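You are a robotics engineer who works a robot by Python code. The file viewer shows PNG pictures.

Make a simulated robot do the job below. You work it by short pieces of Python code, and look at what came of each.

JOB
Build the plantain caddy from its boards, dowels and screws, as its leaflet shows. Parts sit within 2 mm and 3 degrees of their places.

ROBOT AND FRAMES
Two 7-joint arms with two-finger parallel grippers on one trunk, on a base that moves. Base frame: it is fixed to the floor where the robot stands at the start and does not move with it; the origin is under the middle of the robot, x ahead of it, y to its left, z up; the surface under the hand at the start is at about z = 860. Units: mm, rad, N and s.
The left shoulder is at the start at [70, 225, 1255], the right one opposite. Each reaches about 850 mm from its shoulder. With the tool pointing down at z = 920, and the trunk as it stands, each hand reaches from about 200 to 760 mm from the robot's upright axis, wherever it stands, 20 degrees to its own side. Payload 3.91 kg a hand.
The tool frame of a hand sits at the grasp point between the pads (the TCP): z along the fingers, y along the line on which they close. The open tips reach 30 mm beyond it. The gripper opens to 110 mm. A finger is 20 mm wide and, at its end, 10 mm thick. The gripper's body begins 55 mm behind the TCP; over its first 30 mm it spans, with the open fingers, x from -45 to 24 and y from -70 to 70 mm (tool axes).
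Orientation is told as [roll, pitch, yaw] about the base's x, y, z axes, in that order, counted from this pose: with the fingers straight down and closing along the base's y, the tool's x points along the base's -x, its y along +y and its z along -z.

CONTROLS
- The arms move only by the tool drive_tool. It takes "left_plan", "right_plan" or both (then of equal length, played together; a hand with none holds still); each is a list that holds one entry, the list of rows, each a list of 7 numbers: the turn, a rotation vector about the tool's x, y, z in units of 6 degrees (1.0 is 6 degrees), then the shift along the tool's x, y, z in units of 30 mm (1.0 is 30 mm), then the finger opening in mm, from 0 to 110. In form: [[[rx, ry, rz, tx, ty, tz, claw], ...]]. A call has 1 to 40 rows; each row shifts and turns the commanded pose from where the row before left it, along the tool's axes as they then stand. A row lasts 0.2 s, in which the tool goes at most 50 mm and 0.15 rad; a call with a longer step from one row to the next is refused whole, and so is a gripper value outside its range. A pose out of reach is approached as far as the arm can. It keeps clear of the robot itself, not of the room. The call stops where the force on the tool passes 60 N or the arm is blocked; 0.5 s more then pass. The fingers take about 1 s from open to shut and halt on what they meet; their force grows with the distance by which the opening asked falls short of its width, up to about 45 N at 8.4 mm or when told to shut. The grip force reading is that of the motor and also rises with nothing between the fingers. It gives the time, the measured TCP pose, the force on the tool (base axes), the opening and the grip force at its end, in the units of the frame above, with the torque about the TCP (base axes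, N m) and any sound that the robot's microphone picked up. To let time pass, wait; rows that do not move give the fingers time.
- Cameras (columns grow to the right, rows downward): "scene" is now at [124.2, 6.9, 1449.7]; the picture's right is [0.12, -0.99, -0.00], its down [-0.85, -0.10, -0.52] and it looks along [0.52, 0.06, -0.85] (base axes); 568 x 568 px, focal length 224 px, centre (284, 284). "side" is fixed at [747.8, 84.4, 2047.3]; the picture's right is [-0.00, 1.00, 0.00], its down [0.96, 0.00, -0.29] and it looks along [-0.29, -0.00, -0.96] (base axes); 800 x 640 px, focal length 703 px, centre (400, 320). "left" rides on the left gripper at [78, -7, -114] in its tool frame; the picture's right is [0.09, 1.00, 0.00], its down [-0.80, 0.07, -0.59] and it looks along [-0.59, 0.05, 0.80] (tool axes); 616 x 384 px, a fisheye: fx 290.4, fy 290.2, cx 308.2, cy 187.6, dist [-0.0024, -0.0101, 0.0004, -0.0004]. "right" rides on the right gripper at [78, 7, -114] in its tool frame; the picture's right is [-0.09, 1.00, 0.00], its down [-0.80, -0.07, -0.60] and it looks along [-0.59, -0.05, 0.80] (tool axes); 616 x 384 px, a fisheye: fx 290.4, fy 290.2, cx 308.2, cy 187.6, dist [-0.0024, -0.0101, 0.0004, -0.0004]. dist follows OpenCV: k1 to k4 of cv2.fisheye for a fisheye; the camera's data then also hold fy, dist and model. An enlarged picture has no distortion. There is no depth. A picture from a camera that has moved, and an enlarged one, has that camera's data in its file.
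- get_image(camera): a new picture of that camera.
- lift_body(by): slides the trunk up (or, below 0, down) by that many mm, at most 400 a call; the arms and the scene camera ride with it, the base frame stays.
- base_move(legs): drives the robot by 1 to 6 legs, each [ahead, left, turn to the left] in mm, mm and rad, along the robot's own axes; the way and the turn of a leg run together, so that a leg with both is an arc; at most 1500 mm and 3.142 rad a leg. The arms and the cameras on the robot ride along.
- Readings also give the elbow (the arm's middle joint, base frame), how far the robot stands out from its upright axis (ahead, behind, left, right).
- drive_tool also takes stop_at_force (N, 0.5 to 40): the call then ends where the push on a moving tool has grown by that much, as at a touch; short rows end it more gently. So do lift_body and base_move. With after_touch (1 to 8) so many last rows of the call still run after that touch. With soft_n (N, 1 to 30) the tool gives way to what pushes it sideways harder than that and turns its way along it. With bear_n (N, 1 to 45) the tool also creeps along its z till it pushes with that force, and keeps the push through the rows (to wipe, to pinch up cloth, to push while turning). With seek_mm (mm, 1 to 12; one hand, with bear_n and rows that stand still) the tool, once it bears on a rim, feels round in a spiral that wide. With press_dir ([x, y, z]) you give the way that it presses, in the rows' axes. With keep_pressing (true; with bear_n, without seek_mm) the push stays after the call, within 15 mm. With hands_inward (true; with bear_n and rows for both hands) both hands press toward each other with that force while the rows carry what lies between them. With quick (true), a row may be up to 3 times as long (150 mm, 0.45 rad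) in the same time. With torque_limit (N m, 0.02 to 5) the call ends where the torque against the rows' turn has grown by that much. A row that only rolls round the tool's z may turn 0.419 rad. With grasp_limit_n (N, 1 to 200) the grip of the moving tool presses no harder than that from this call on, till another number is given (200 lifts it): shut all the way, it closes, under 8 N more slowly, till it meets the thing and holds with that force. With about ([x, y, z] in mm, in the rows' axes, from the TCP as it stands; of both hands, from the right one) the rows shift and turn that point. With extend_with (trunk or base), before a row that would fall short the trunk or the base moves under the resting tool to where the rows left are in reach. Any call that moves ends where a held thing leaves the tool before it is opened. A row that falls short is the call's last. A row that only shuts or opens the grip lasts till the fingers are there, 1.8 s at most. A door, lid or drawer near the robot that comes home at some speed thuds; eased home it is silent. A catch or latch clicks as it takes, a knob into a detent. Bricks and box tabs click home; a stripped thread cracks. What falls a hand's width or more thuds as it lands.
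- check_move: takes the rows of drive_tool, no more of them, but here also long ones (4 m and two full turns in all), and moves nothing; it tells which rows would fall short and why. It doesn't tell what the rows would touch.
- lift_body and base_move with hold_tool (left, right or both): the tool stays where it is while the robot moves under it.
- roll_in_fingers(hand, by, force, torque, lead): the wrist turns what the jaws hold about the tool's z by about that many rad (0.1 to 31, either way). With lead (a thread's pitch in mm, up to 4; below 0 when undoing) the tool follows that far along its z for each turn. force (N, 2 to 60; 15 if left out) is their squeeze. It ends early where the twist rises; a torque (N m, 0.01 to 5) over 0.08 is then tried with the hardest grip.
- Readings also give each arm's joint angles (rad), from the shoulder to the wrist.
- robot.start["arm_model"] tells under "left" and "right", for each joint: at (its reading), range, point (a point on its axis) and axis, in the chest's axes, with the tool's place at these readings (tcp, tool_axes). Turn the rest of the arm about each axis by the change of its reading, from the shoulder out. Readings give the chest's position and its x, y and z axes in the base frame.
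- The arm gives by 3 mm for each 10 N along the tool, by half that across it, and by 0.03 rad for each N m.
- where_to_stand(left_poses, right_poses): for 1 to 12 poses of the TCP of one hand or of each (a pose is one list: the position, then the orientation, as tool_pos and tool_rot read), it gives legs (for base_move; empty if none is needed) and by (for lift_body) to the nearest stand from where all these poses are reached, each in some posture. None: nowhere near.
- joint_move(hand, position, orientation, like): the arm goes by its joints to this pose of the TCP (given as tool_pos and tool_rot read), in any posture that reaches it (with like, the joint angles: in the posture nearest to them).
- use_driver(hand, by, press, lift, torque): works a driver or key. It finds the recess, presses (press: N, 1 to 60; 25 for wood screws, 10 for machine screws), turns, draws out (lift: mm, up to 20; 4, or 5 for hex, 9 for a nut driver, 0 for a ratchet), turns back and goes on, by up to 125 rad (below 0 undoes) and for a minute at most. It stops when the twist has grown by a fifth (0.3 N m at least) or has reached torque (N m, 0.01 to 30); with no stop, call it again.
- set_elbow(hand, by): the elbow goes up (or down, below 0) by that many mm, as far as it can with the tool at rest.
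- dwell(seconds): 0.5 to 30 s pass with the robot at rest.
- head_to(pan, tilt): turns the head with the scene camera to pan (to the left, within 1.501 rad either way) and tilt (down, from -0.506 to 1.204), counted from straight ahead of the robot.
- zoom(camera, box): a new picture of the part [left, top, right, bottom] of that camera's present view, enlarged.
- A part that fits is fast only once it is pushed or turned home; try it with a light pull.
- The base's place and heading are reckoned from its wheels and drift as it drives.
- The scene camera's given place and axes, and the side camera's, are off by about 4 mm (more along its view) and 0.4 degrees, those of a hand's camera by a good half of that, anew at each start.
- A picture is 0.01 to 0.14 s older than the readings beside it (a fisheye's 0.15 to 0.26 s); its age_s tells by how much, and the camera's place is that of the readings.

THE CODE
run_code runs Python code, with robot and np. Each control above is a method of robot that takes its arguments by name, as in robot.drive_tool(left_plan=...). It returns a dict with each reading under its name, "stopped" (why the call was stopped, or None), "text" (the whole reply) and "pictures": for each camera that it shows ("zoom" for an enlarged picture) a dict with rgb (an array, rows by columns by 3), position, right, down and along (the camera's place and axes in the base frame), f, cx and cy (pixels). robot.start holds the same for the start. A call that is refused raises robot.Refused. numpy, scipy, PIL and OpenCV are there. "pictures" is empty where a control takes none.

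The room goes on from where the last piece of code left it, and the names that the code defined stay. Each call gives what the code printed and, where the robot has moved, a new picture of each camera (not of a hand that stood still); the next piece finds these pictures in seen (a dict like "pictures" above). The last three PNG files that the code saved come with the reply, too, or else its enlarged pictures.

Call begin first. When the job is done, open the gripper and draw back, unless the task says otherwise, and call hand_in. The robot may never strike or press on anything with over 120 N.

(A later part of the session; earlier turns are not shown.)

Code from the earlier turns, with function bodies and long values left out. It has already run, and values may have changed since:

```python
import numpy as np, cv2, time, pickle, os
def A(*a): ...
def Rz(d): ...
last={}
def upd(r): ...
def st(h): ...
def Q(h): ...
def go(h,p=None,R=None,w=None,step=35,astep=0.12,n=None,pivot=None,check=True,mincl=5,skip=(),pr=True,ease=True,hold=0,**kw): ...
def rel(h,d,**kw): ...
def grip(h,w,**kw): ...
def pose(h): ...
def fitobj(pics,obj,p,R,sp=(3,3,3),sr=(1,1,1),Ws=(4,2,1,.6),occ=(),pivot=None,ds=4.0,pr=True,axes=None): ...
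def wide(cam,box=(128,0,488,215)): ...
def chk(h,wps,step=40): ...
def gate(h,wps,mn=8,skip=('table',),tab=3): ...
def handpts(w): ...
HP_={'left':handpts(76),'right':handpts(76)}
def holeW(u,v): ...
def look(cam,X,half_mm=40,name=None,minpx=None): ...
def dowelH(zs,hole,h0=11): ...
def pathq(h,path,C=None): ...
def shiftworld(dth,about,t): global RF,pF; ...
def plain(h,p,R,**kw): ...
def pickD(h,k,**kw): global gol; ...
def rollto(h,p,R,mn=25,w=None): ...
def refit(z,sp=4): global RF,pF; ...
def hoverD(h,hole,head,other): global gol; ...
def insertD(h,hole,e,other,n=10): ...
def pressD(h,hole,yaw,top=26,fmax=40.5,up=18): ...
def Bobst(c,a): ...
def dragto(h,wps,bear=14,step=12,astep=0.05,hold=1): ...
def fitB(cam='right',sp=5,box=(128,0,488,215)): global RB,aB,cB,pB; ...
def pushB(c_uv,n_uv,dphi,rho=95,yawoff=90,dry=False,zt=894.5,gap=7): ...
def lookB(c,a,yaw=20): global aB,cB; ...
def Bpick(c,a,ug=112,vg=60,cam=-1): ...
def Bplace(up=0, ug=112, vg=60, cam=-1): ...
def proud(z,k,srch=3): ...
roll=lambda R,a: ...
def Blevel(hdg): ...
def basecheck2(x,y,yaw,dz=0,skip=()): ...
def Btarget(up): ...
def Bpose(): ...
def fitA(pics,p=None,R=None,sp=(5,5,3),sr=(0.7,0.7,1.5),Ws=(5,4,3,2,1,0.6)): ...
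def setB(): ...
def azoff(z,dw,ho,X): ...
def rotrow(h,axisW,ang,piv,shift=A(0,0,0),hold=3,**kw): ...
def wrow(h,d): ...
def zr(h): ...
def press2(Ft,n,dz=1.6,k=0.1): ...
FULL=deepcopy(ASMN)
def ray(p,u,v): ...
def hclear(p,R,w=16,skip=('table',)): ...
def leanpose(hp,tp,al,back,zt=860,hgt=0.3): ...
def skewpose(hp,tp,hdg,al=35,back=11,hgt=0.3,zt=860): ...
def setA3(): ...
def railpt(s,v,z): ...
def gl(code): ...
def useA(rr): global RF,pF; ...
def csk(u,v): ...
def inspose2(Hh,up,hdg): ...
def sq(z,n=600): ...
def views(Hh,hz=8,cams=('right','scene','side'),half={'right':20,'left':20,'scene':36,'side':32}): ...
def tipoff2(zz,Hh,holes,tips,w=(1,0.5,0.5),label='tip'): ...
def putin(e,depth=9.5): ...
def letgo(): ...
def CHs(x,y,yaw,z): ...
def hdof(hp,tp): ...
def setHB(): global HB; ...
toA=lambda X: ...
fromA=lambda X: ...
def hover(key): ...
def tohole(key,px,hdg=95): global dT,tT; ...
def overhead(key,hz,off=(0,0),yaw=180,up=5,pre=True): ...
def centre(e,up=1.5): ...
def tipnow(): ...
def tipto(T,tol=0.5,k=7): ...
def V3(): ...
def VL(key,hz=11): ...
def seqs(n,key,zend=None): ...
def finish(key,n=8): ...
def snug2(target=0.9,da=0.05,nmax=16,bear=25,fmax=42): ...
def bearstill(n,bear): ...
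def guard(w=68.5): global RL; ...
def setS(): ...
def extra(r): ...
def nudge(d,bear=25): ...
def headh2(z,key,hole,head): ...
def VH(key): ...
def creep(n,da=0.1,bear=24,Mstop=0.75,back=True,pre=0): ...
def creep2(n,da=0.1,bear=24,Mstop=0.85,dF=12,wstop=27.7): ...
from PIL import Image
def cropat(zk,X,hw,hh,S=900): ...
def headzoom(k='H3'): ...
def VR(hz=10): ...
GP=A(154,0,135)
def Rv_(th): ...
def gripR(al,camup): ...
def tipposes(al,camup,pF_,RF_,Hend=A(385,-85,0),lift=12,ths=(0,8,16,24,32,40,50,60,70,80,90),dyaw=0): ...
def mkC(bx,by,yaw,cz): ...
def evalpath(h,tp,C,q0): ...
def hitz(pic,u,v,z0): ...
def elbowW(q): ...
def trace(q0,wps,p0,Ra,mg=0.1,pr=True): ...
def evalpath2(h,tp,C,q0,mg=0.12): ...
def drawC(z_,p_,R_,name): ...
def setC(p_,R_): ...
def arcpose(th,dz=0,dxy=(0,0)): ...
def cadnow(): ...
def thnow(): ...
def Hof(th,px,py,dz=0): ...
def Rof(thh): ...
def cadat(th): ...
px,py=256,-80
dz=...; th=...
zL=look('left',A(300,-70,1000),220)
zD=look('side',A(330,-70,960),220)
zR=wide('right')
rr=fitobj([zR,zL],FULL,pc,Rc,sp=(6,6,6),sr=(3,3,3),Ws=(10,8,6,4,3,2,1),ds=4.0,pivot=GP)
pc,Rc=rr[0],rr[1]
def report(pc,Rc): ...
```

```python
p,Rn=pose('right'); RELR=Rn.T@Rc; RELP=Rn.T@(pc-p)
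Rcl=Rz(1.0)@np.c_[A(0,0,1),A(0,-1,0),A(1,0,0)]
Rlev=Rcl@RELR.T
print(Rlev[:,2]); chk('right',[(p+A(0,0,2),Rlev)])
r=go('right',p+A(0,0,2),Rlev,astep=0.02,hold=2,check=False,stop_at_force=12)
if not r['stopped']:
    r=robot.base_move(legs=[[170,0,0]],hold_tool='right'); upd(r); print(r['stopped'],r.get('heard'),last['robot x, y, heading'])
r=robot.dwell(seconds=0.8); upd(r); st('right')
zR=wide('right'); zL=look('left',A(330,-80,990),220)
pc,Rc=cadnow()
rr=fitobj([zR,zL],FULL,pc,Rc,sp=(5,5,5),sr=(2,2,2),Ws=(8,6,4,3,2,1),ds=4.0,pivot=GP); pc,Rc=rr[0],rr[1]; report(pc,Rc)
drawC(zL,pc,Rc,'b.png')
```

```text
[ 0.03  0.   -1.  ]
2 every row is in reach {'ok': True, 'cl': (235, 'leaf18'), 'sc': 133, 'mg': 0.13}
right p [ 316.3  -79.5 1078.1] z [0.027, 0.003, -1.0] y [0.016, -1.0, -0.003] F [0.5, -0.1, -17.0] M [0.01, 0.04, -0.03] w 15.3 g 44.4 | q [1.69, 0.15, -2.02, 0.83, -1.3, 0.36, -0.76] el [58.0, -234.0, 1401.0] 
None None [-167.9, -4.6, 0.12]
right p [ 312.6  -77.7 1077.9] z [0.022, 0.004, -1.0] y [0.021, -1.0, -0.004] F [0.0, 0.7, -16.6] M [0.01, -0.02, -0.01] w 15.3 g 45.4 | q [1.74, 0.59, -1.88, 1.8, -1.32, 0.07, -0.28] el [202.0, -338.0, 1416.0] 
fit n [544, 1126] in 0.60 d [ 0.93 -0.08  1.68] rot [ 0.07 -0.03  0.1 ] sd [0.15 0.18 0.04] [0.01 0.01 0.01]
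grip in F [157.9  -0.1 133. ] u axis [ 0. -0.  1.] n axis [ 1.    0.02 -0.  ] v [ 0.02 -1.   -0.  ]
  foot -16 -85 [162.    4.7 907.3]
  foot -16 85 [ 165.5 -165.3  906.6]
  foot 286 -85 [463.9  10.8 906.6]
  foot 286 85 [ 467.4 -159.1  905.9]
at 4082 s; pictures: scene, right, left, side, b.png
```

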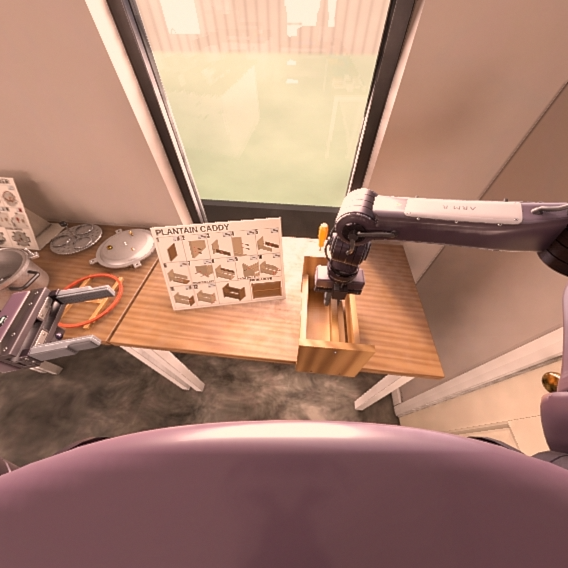

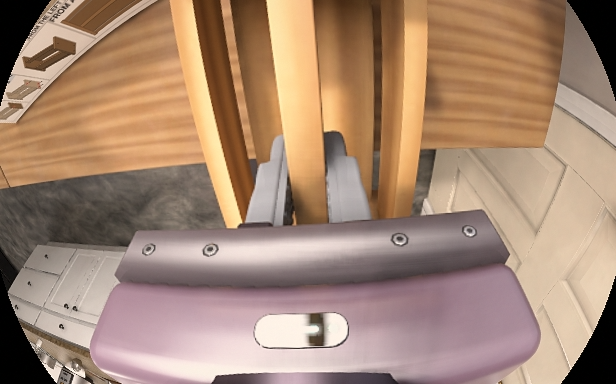

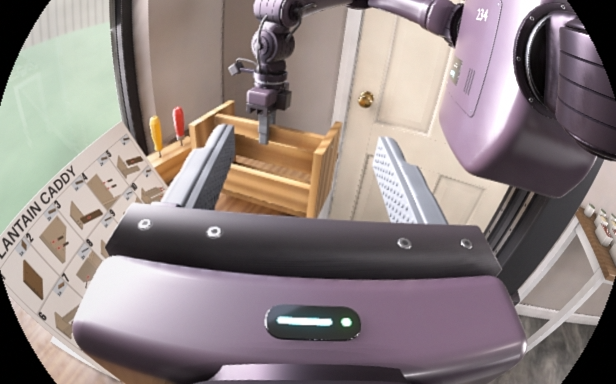

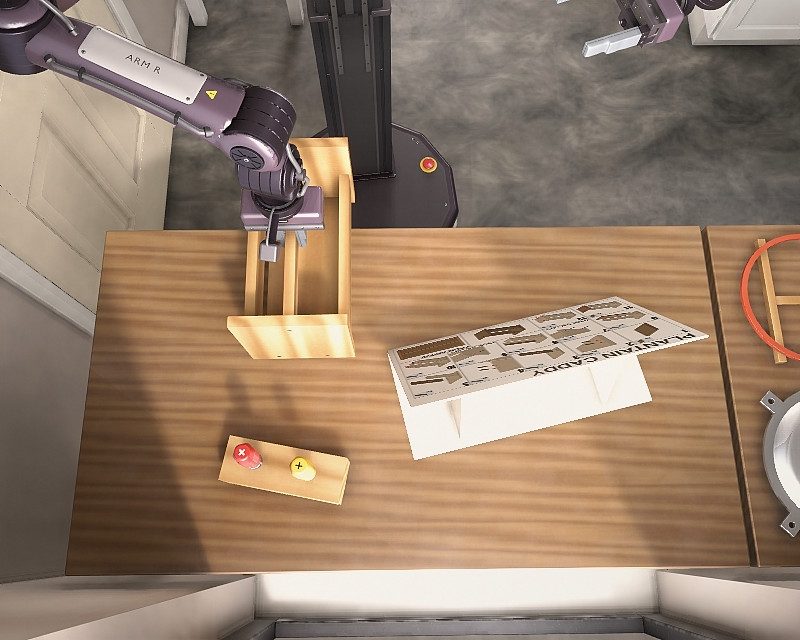

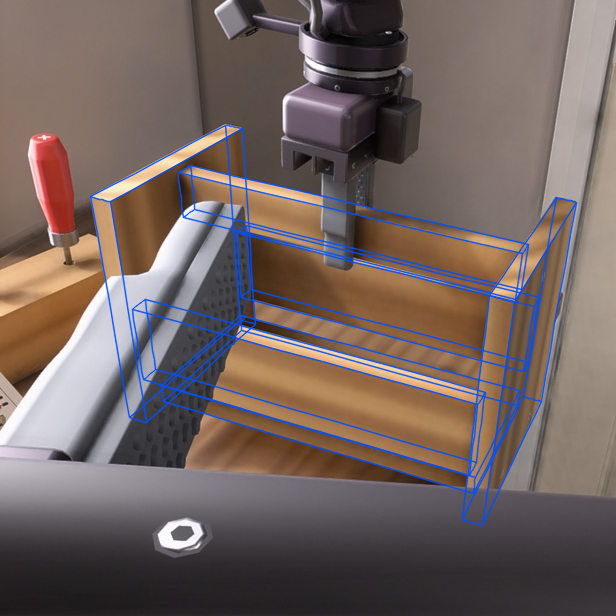

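```python
p,Rn=pose('right'); RELR=Rn.T@Rc; RELP=Rn.T@(pc-p)
wps=[(p+A(92,-4,0),Rn),(p+A(92,-4,-36),Rn)]
chk('right',wps+[(p+A(92,-4,-50),Rn)])
for p_,R_ in wps:
    r=go('right',p_,R_,step=10,hold=2,check=False,stop_at_force=8)
    if r['stopped']: break
r=robot.dwell(seconds=0.6); upd(r)
pc,Rc=cadnow(); report(pc,Rc)
```

```text
5 every row is in reach {'ok': True, 'cl': (145, 'red18'), 'sc': 173, 'mg': 0.16}
right p [ 406.3  -81.8 1078. ] z [0.022, 0.004, -1.0] y [0.021, -1.0, -0.004] F [-0.4, -0.1, -16.1] M [-0.02, -0.01, -0.03] w 15.3 g 44.7 | q [1.81, 0.43, -2.04, 1.4, -1.22, 0.25, -0.49] el [214.0, -299.0, 1427.0] 
right p [ 405.7  -80.9 1042.1] z [0.022, 0.004, -1.0] y [0.021, -1.0, -0.004] F [-0.3, 0.4, -17.2] M [-0.07, 0.03, -0.02] w 15.3 g 45.0 | q [1.74, 0.42, -2.06, 1.38, -1.17, 0.21, -0.5] el [218.0, -293.0, 1411.0] 
grip in F [157.9  -0.1 133. ] u axis [ 0. -0.  1.] n axis [ 1.    0.02 -0.  ] v [ 0.02 -1.   -0.  ]
  foot -16 -85 [254.5   1.6 870.9]
  foot -16 85 [ 257.8 -168.3  870.3]
  foot 286 -85 [556.4   7.5 870. ]
  foot 286 85 [ 559.8 -162.4  869.4]
at 4090 s; pictures: scene, right, side
```

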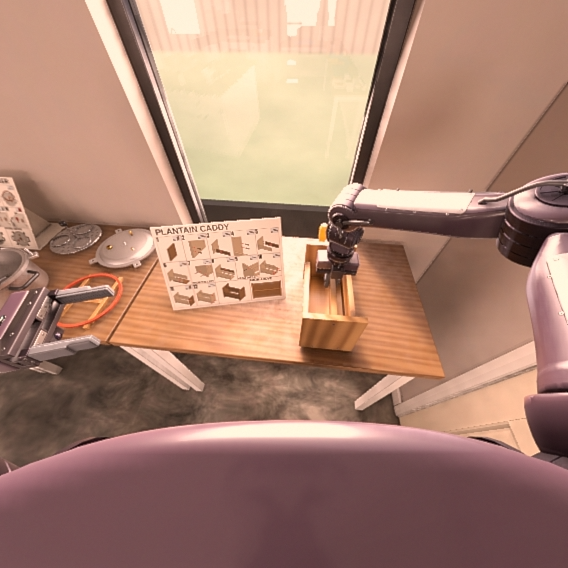

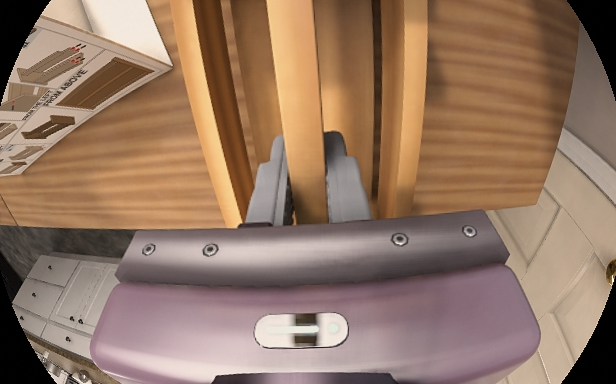

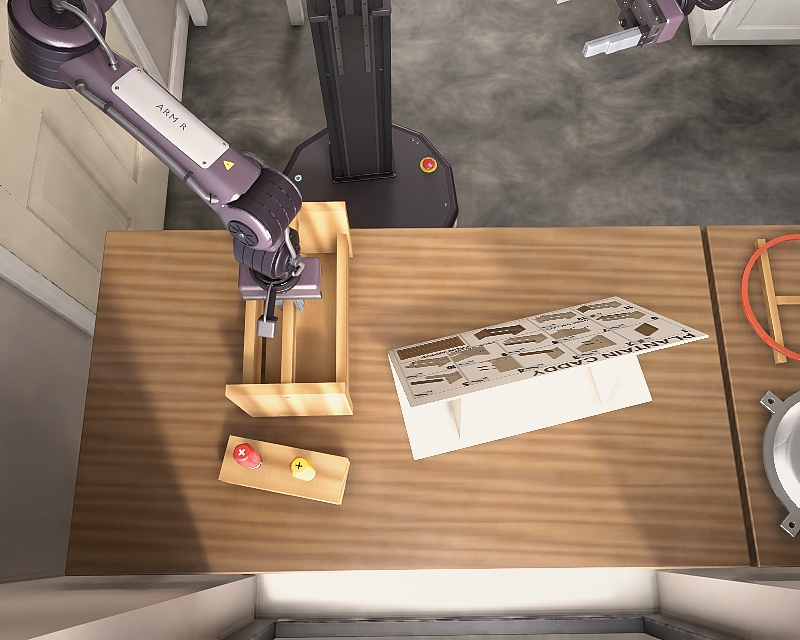

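```python
r=rel('right',A(0,0,-7),n=5,hold=2,check=False,stop_at_force=8)
for i in range(10):
    r=robot.drive_tool(right_plan=[[[0,0,0,0,0,2/30,0],[0,0,0,0,0,0,0],[0,0,0,0,0,0,0],[0,0,0,0,0,0,0]]]); upd(r)
    print(r['right_tool_pos'],r['right_force'],r['right_moment'],r.get('heard'))
    if r['right_force'][2]>-2.5: break
```

```text
right p [ 405.7  -82.7 1036.5] z [0.022, 0.004, -1.0] y [0.021, -1.0, -0.004] F [-0.5, 0.2, -16.9] M [-0.01, -0.01, 0.0] w 15.3 g 44.7 | q [1.73, 0.41, -2.06, 1.37, -1.16, 0.2, -0.5] el [220.0, -293.0, 1408.0] 
[405.0, -81.3, 1033.3] [-0.3, 0.3, -16.4] [-0.01, -0.02, 0.01] None
[405.7, -80.3, 1031.0] [0.0, -0.4, -16.2] [-0.05, -0.06, 0.02] None
[405.7, -80.4, 1030.7] [-0.4, 1.3, -13.1] [-0.18, -0.34, 0.03] None
[405.7, -80.5, 1030.7] [0.6, 0.9, -7.7] [0.0, -0.2, 0.07] None
[405.7, -80.5, 1030.7] [1.0, -0.5, -1.0] [-0.07, -0.11, 0.03] None
at 4096 s; pictures: scene, right, side
```

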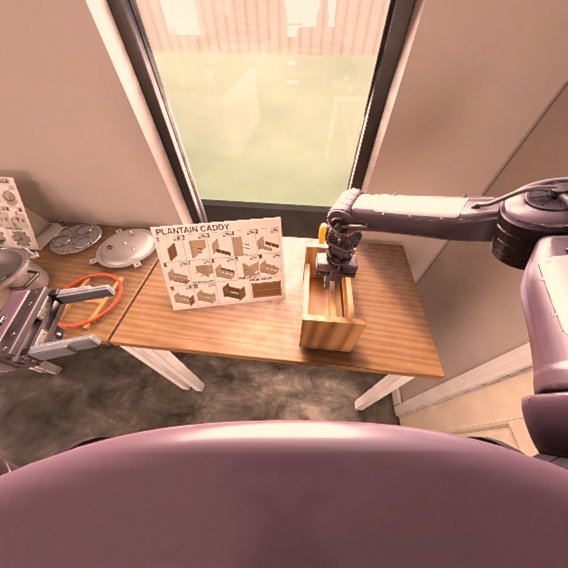

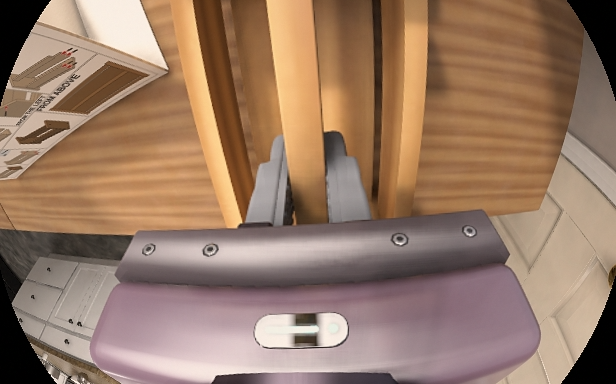

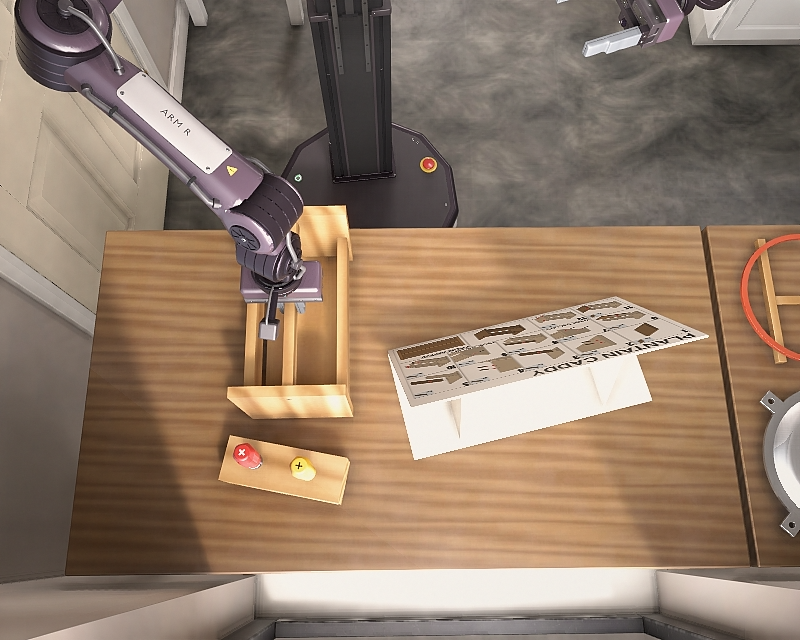

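```python
pc,Rc=cadnow()
grip('right',24); grip('right',60); st('right')
setC(pc,Rc)
p,Rn=pose('right')
wps=[(p+A(0,0,70),Rn),(p+A(-70,0,200),Rn)]
HP_['right']=handpts(60); print(gate('right',wps[:1])); chk('right',wps)
for p_,R_ in wps:
    r=go('right',p_,R_,step=20,hold=2,check=False,stop_at_force=6)
    if r['stopped']: break
r=robot.dwell(seconds=0.8); upd(r)
zR=wide('right'); zL=look('left',A(400,-80,960),200); zD=look('side',A(405,-80,960),200); zS=look('scene',A(400,-80,960),220)
rr=fitobj([zR,zL],FULL,pc,Rc,sp=(5,5,5),sr=(2,2,2),Ws=(6,4,3,2,1),ds=4.0,pivot=GP); pc,Rc=rr[0],rr[1]; report(pc,Rc); setC(pc,Rc)
drawC(zR,pc,Rc,'a.png'); Image.fromarray(zS['rgb']).save('b.png'); Image.fromarray(zD['rgb']).save('c.png')
```

```text
right p [ 404.2  -81.3 1032.2] z [0.025, 0.003, -1.0] y [0.023, -1.0, -0.002] F [-0.5, -0.1, -1.0] M [-0.02, 0.01, -0.04] w 59.4 g 0.0 | q [1.71, 0.4, -2.07, 1.36, -1.15, 0.2, -0.51] el [219.0, -289.0, 1404.0] 
([(21, 'hand'), (51, 'rail1'), (52, 'rail-1')], 1008)
6 every row is in reach {'ok': True, 'cl': (79, 'hand17'), 'sc': 149, 'mg': 0.02}
right p [ 406.4  -83.2 1097. ] z [0.025, 0.003, -1.0] y [0.023, -1.0, -0.002] F [-0.3, 0.7, -0.7] M [-0.02, 0.0, -0.01] w 59.4 g 0.1 | q [1.83, 0.43, -2.01, 1.41, -1.26, 0.26, -0.5] el [214.0, -297.0, 1434.0] 
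right p [ 334.8  -80.5 1231. ] z [0.025, 0.003, -1.0] y [0.023, -1.0, -0.002] F [-0.7, -0.3, -0.3] M [-0.02, 0.01, 0.0] w 59.4 g 0.0 | q [2.28, 0.49, -2.1, 1.76, -1.28, 0.54, -0.29] el [158.0, -322.0, 1540.0] 
fit n [835, 902] in 0.59 d [-3.43 -6.48  0.53] rot [-0.26  0.16  0.09] sd [0.14 0.17 0.05] [0.01 0.01 0.01]
grip in F [358.5  -3.9  62.6] u axis [-0.  0.  1.] n axis [1.   0.02 0.  ] v [ 0.02 -1.    0.  ]
  foot -16 -85 [254.3  -0.9 858.9]
  foot -16 85 [ 257.8 -170.9  859. ]
  foot 286 -85 [556.2   5.4 859. ]
  foot 286 85 [ 559.8 -164.5  859.1]
at 4110 s; pictures: scene, right, side, a.png, b.png, c.png
```

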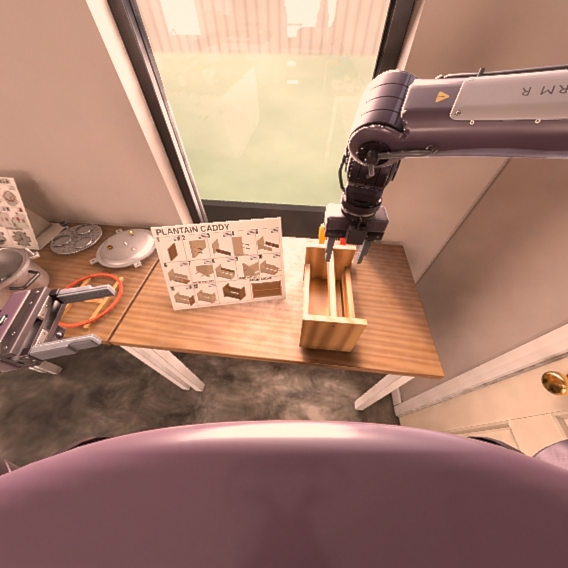

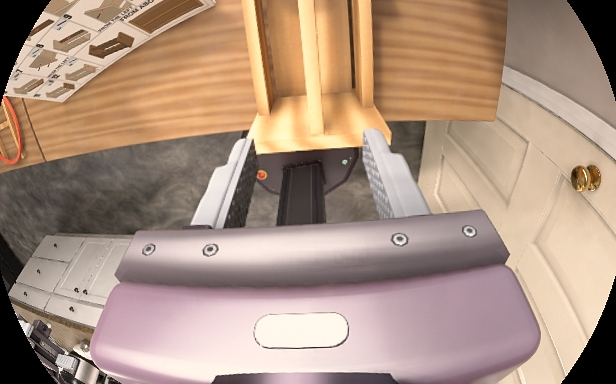

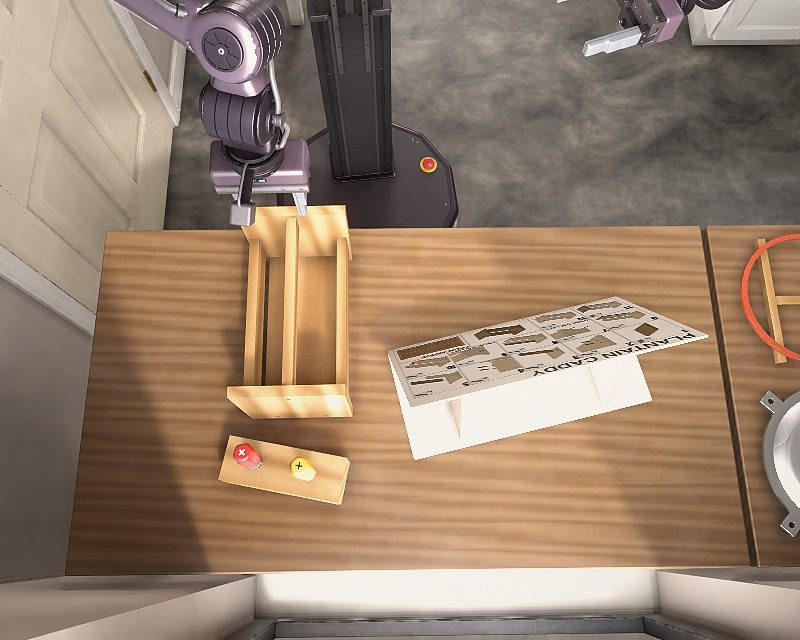

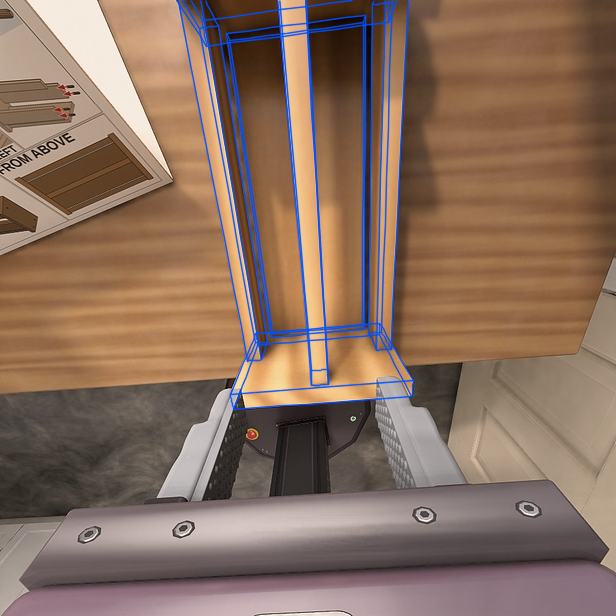

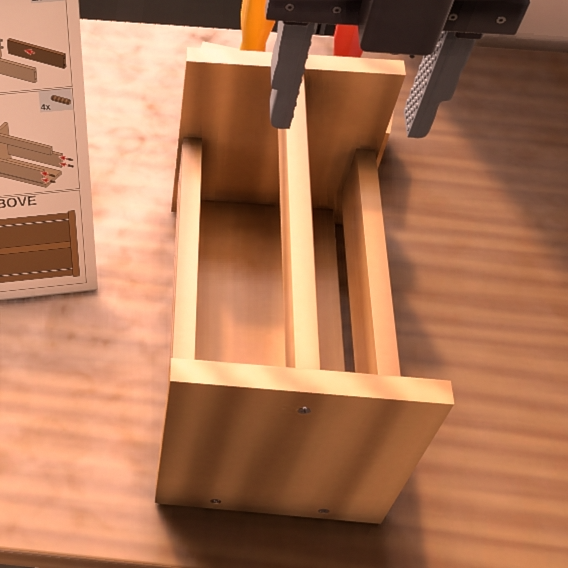

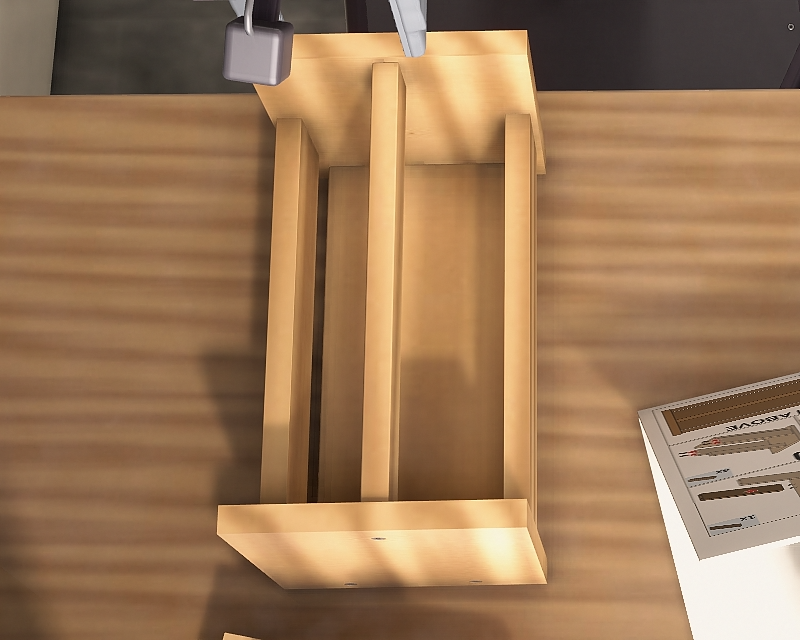

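```python
def WF(u,v,n): return pc+Rc@A(u,v,n)
def sq600(z_):
    I_=Image.fromarray(z_['rgb'] if isinstance(z_,dict) else z_); w_,h_=I_.size; s_=min(w_,h_)
    return I_.crop(((w_-s_)//2,(h_-s_)//2,(w_+s_)//2,(h_+s_)//2)).resize((600,600),Image.LANCZOS)
W_=Image.new('RGB',(1800,1200))
W_.paste(sq600(look('scene',WF(152,0,-16),30)),(0,0))
W_.paste(sq600(look('scene',WF(0,-40,-16),30)),(600,0))
W_.paste(sq600(look('scene',WF(0,40,-16),30)),(1200,0))
z1=look('right',WF(155,0,5),35); drawC(z1,pc,Rc,'t.png'); W_.paste(sq600(np.array(Image.open('t.png'))),(0,600))
W_.paste(sq600(z1),(600,600))
z2=look('scene',WF(155,0,265),35); W_.paste(sq600(z2),(1200,600))
import os; os.remove('t.png')
W_.save('a.png')
```

```text
at 4110 s; pictures: a.png
```

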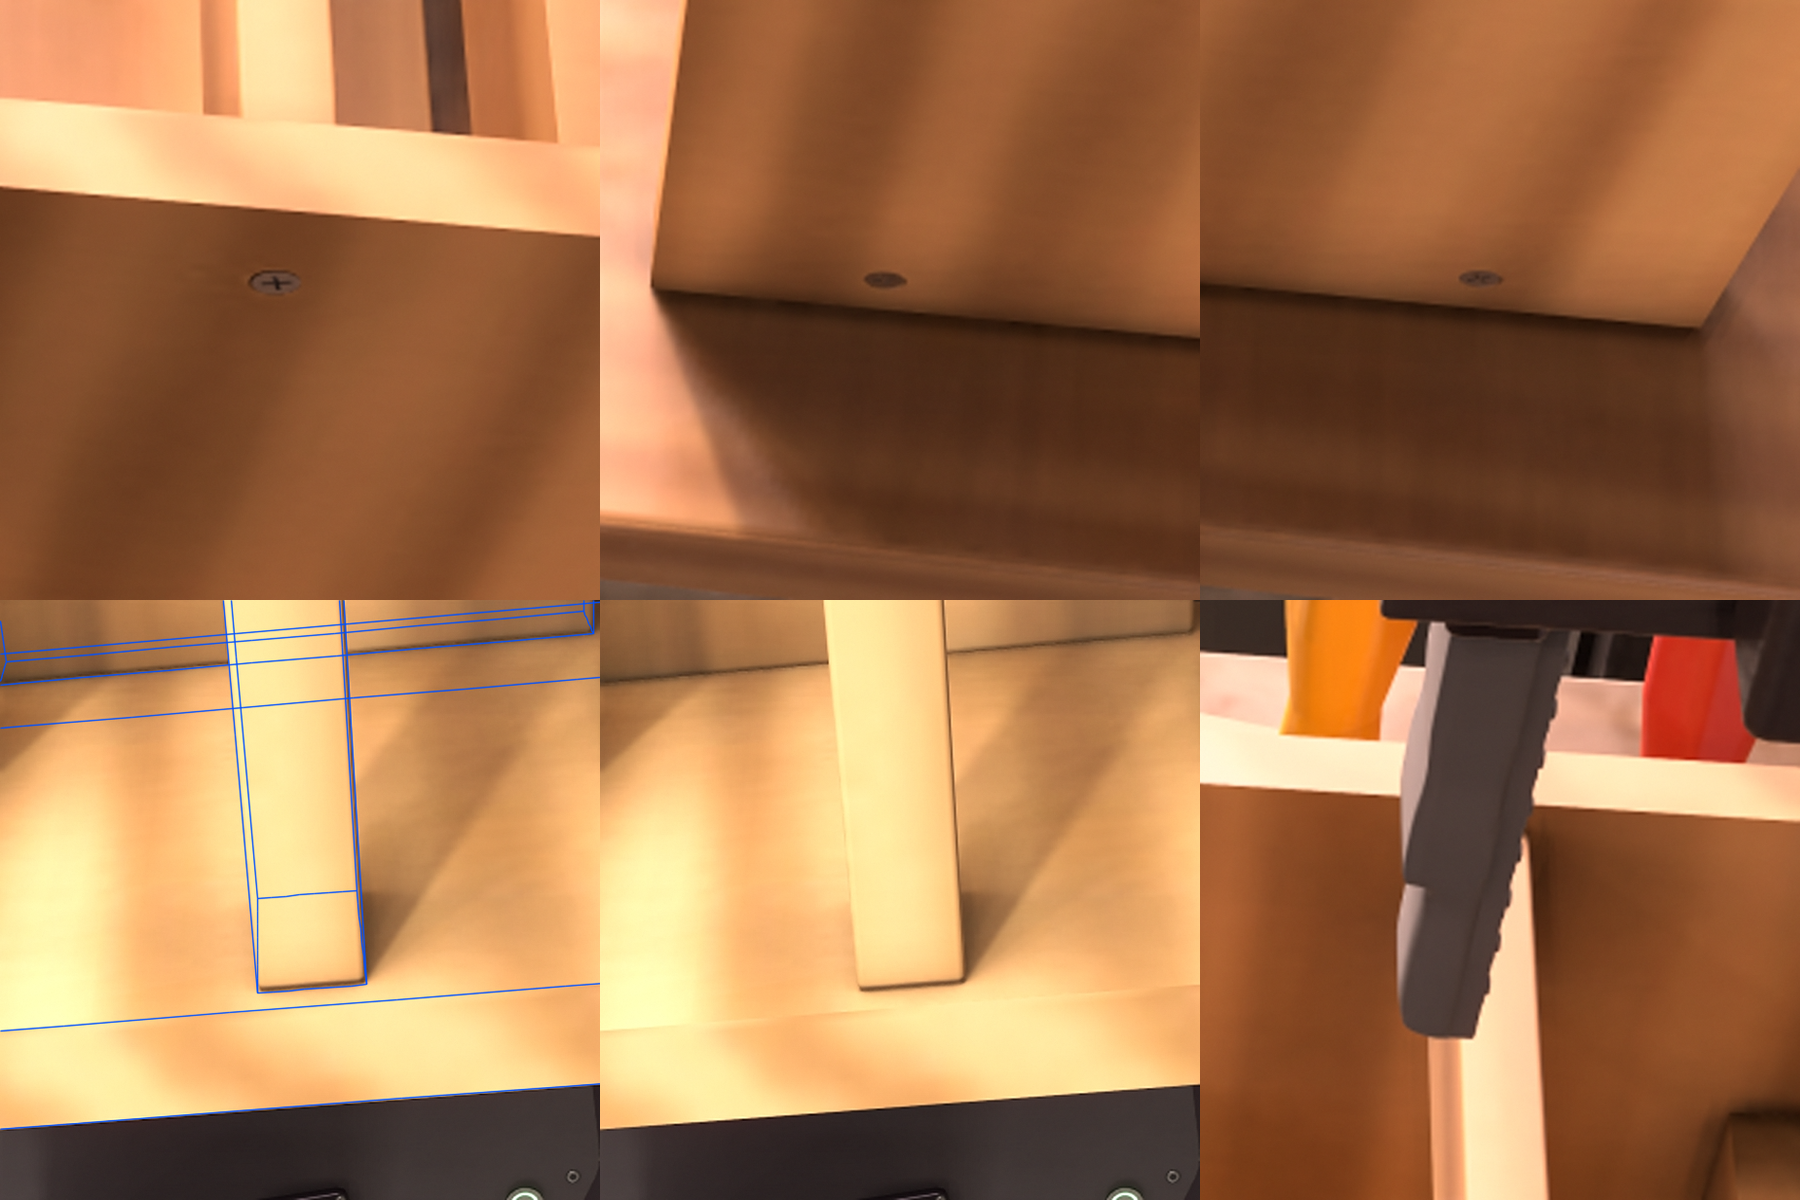

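```python
Rv2=Rz(1)@np.c_[A(np.sin(np.radians(55)),0,np.cos(np.radians(55))),A(0,-1,0),A(np.cos(np.radians(55)),0,-np.sin(np.radians(55)))]
wps=[(A(320,-140,1220),Rv2)]
g=gate('right',wps); print(g); chk('right',wps); assert g[0][0][0]>60
r=go('right',wps[0][0],Rv2,step=20,astep=0.08,hold=2,stop_at_force=8)
r=robot.dwell(seconds=0.8); upd(r)
zR2=wide('right')
rr2=fitobj([zR2],FULL,pc,Rc,sp=(5,5,5),sr=(2,2,2),Ws=(6,4,3,2,1,0.6),ds=3.0,pivot=GP)
drawC(zR2,rr2[0],rr2[1],'a.png')
W_=Image.new('RGB',(1800,1200))
for i,X_ in enumerate([(90,-73,262),(160,0,262),(90,73,262),(90,-73,8),(160,0,8),(90,73,8)]):
    z_=look('right',rr2[0]+rr2[1]@A(*X_),30); drawC(z_,rr2[0],rr2[1],'t.png'); W_.paste(sq600(np.array(Image.open('t.png'))),(600*(i%3),600*(i//3)))
os.remove('t.png'); W_.save('b.png')
```

```text
([(147, 'hand'), (151, 'A'), (175, 'chest')], 1190)
5 every row is in reach {'ok': True, 'cl': (183, 'wallR5'), 'sc': 86, 'mg': 0.2}
right p [ 320.9 -139.  1219.8] z [0.569, 0.012, -0.822] y [0.019, -1.0, -0.002] F [-0.4, -0.7, 0.4] M [-0.01, -0.03, 0.0] w 59.4 g 0.0 | q [2.41, 0.83, -2.19, 2.32, -1.19, -0.18, -0.07] el [105.0, -410.0, 1523.0] 
fit n [1235] in 0.66 d [1.12 1.52 0.47] rot [ 0.04 -0.11 -0.1 ] sd [0.32 0.14 0.11] [0.01 0.02 0.01]
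at 4114 s; pictures: scene, right, side, a.png, b.png
```

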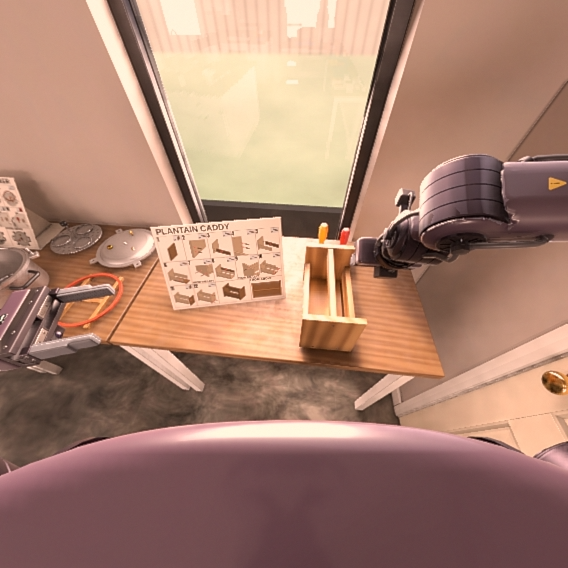

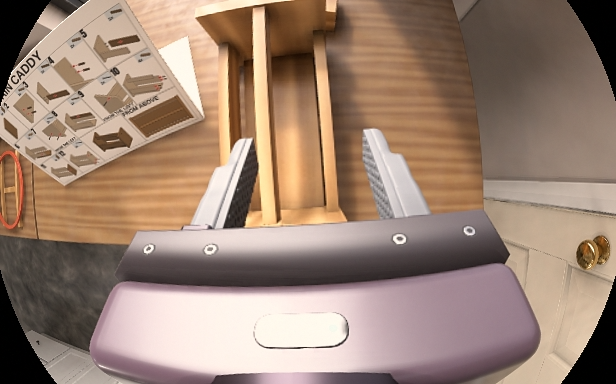

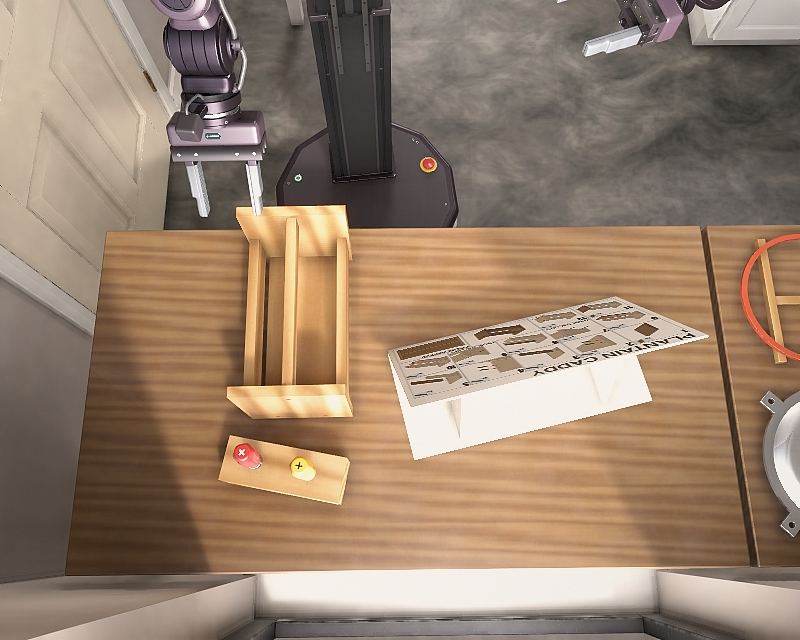

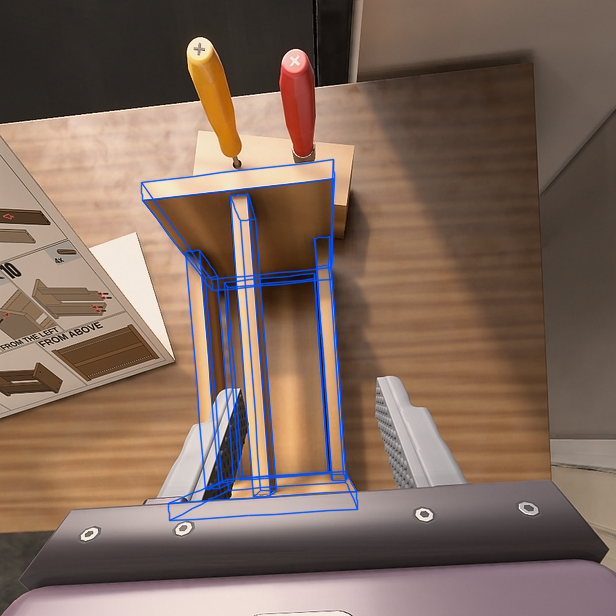

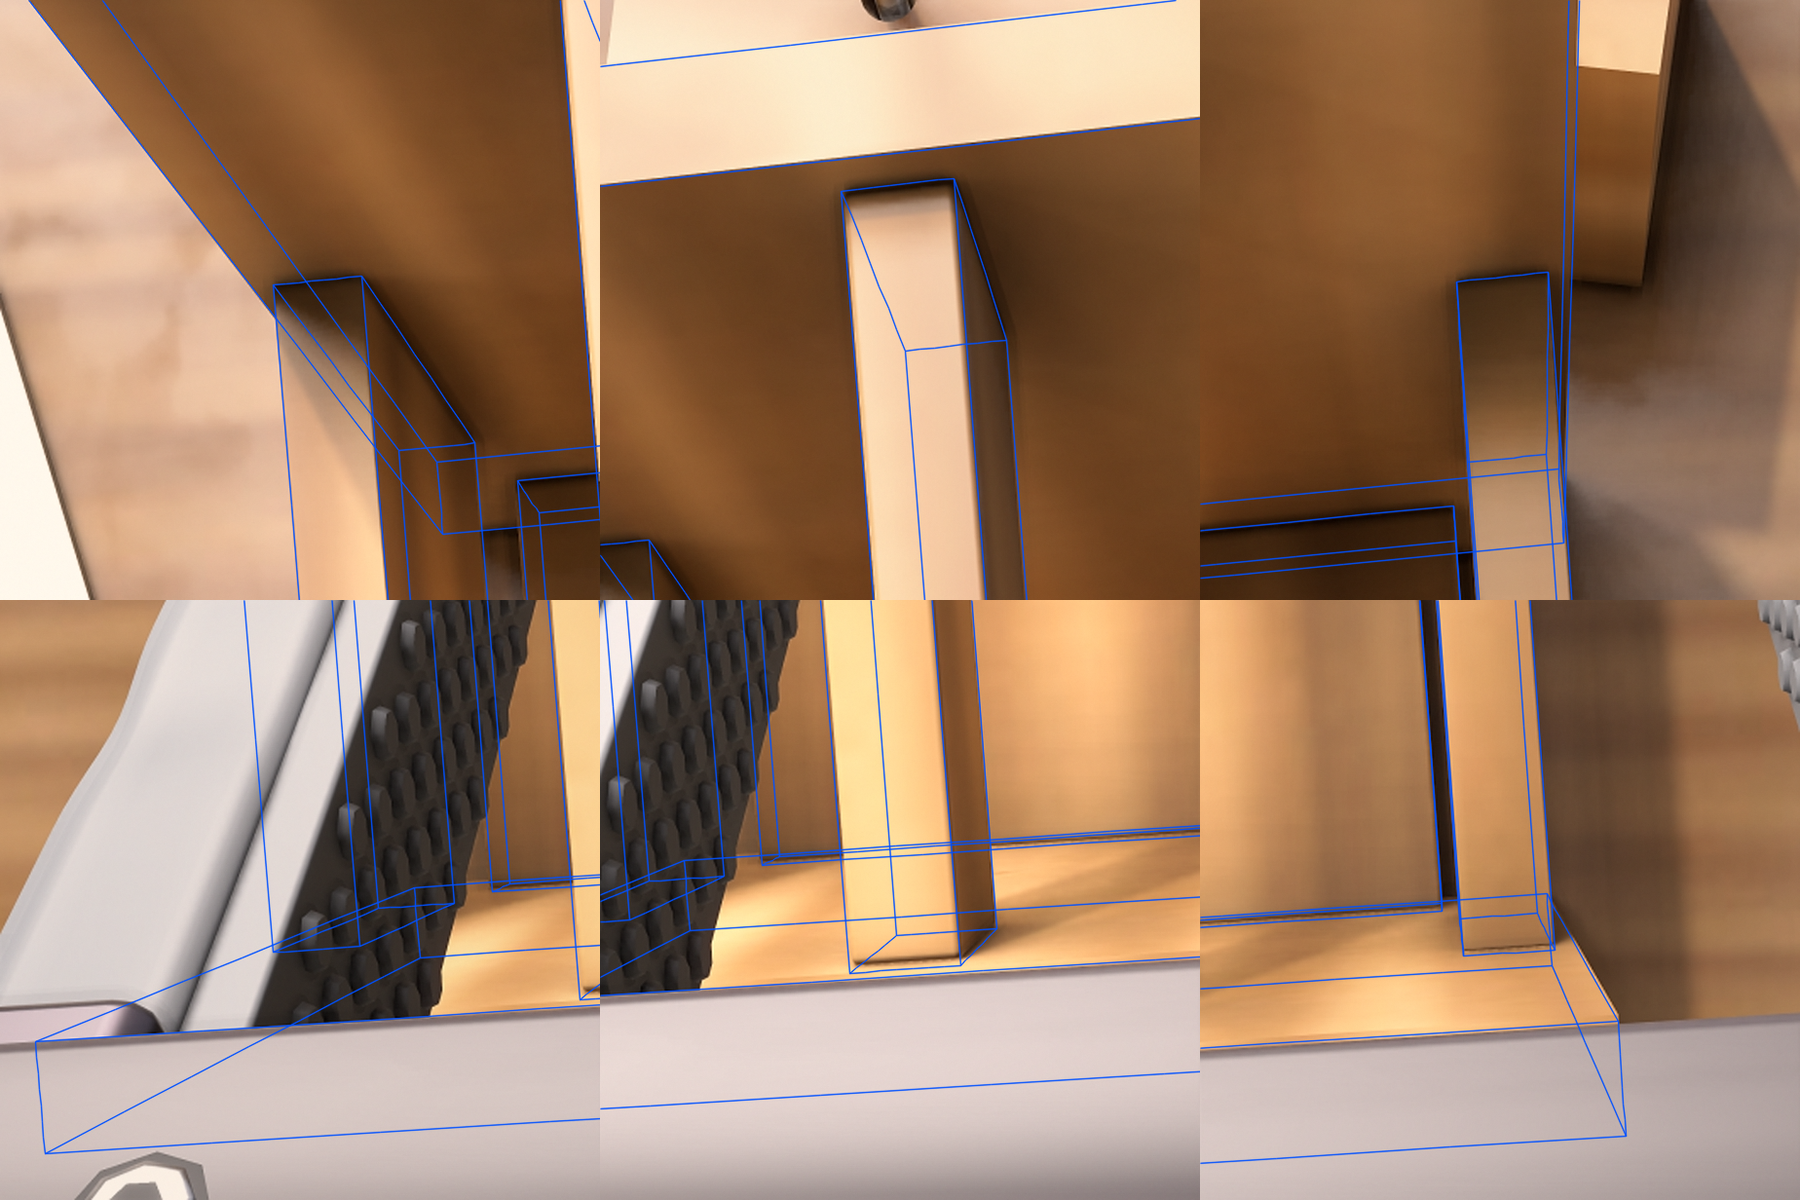

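```python
grip('right',90); grip('left',90)
r=robot.base_move(legs=[[-120,0,0]]); upd(r); print(r['stopped'],r.get('heard'))
r=robot.dwell(seconds=2); upd(r); print(r.get('heard')); st('right'); st('left')
zS=look('scene',A(430,-60,950),330); Image.fromarray(zS['rgb']).resize((900,900),Image.LANCZOS).save('a.png')
```

```text
None None
None
right p [ 200.5 -155.1 1220.3] z [0.574, 0.012, -0.819] y [0.02, -1.0, -0.001] F [-0.4, 0.4, -0.4] M [-0.03, 0.02, -0.01] w 89.3 g 0.0 | q [2.41, 0.83, -2.19, 2.33, -1.19, -0.19, -0.07] el [-9.0, -428.0, 1524.0] 
left p [ -29.3  323.3 1280.2] z [0.338, -0.941, -0.001] y [-0.941, -0.338, 0.009] F [-0.7, 0.2, 0.4] M [-0.02, -0.01, 0.01] w 90.1 g 0.0 | q [1.28, 2.2, -1.69, 2.21, 0.07, 1.35, -1.89] el [-428.0, 443.0, 1413.0]
at 4120 s; pictures: scene, right, left, side, a.png
```

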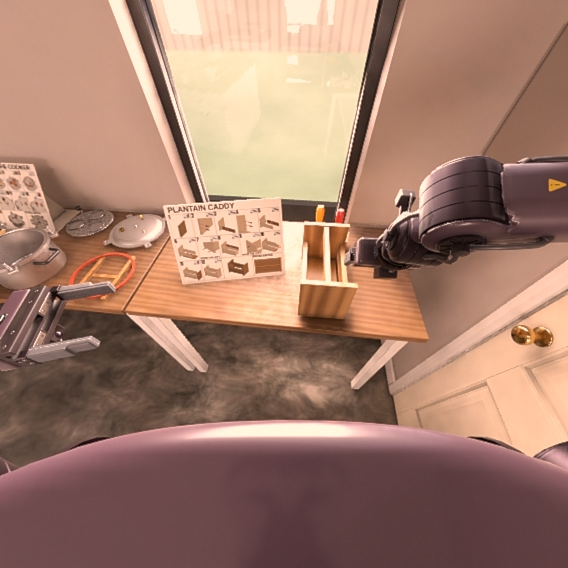

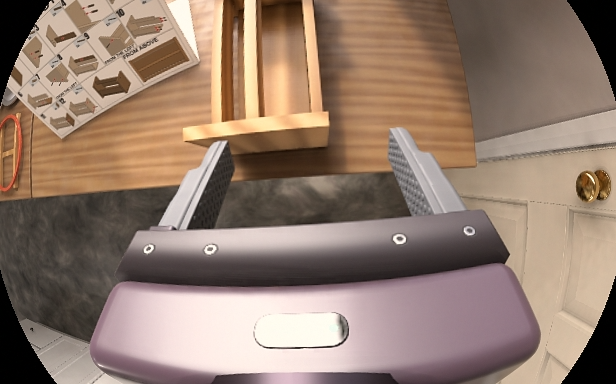

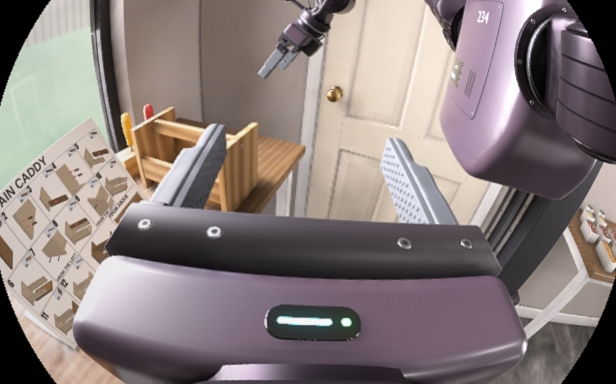

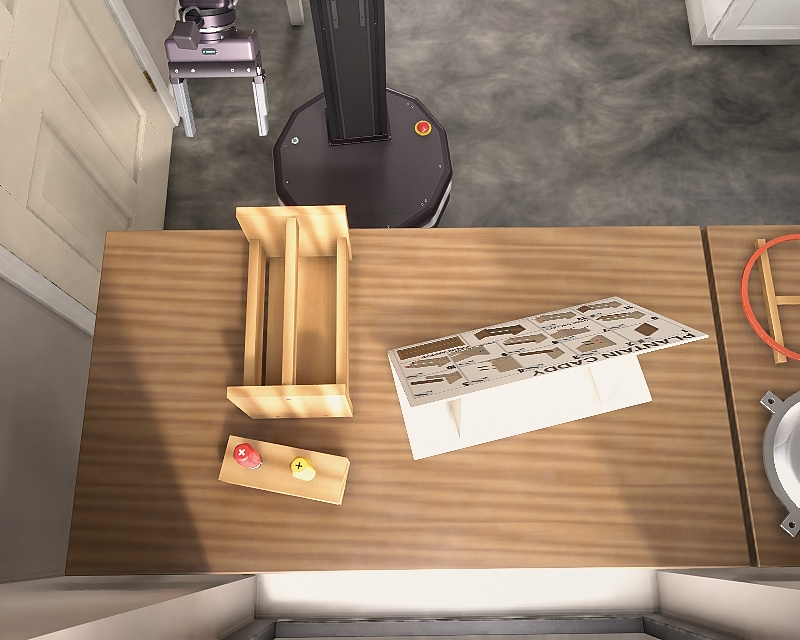

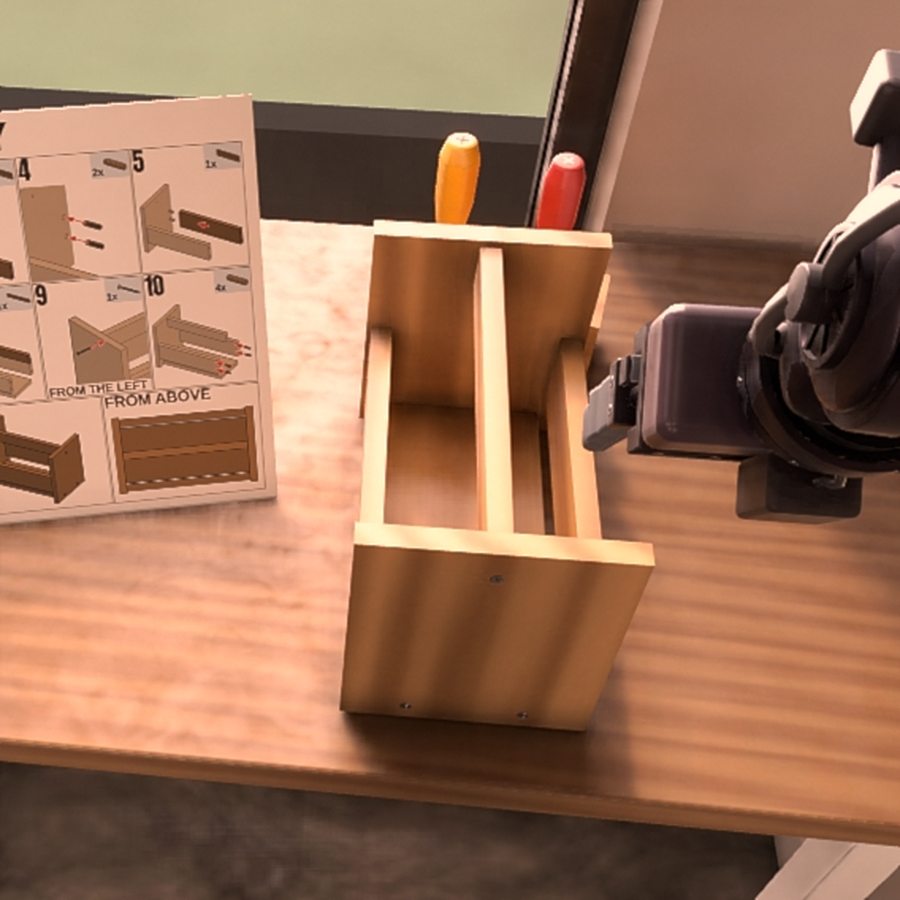

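Request:
hand_in()

```text
Handed in.
```

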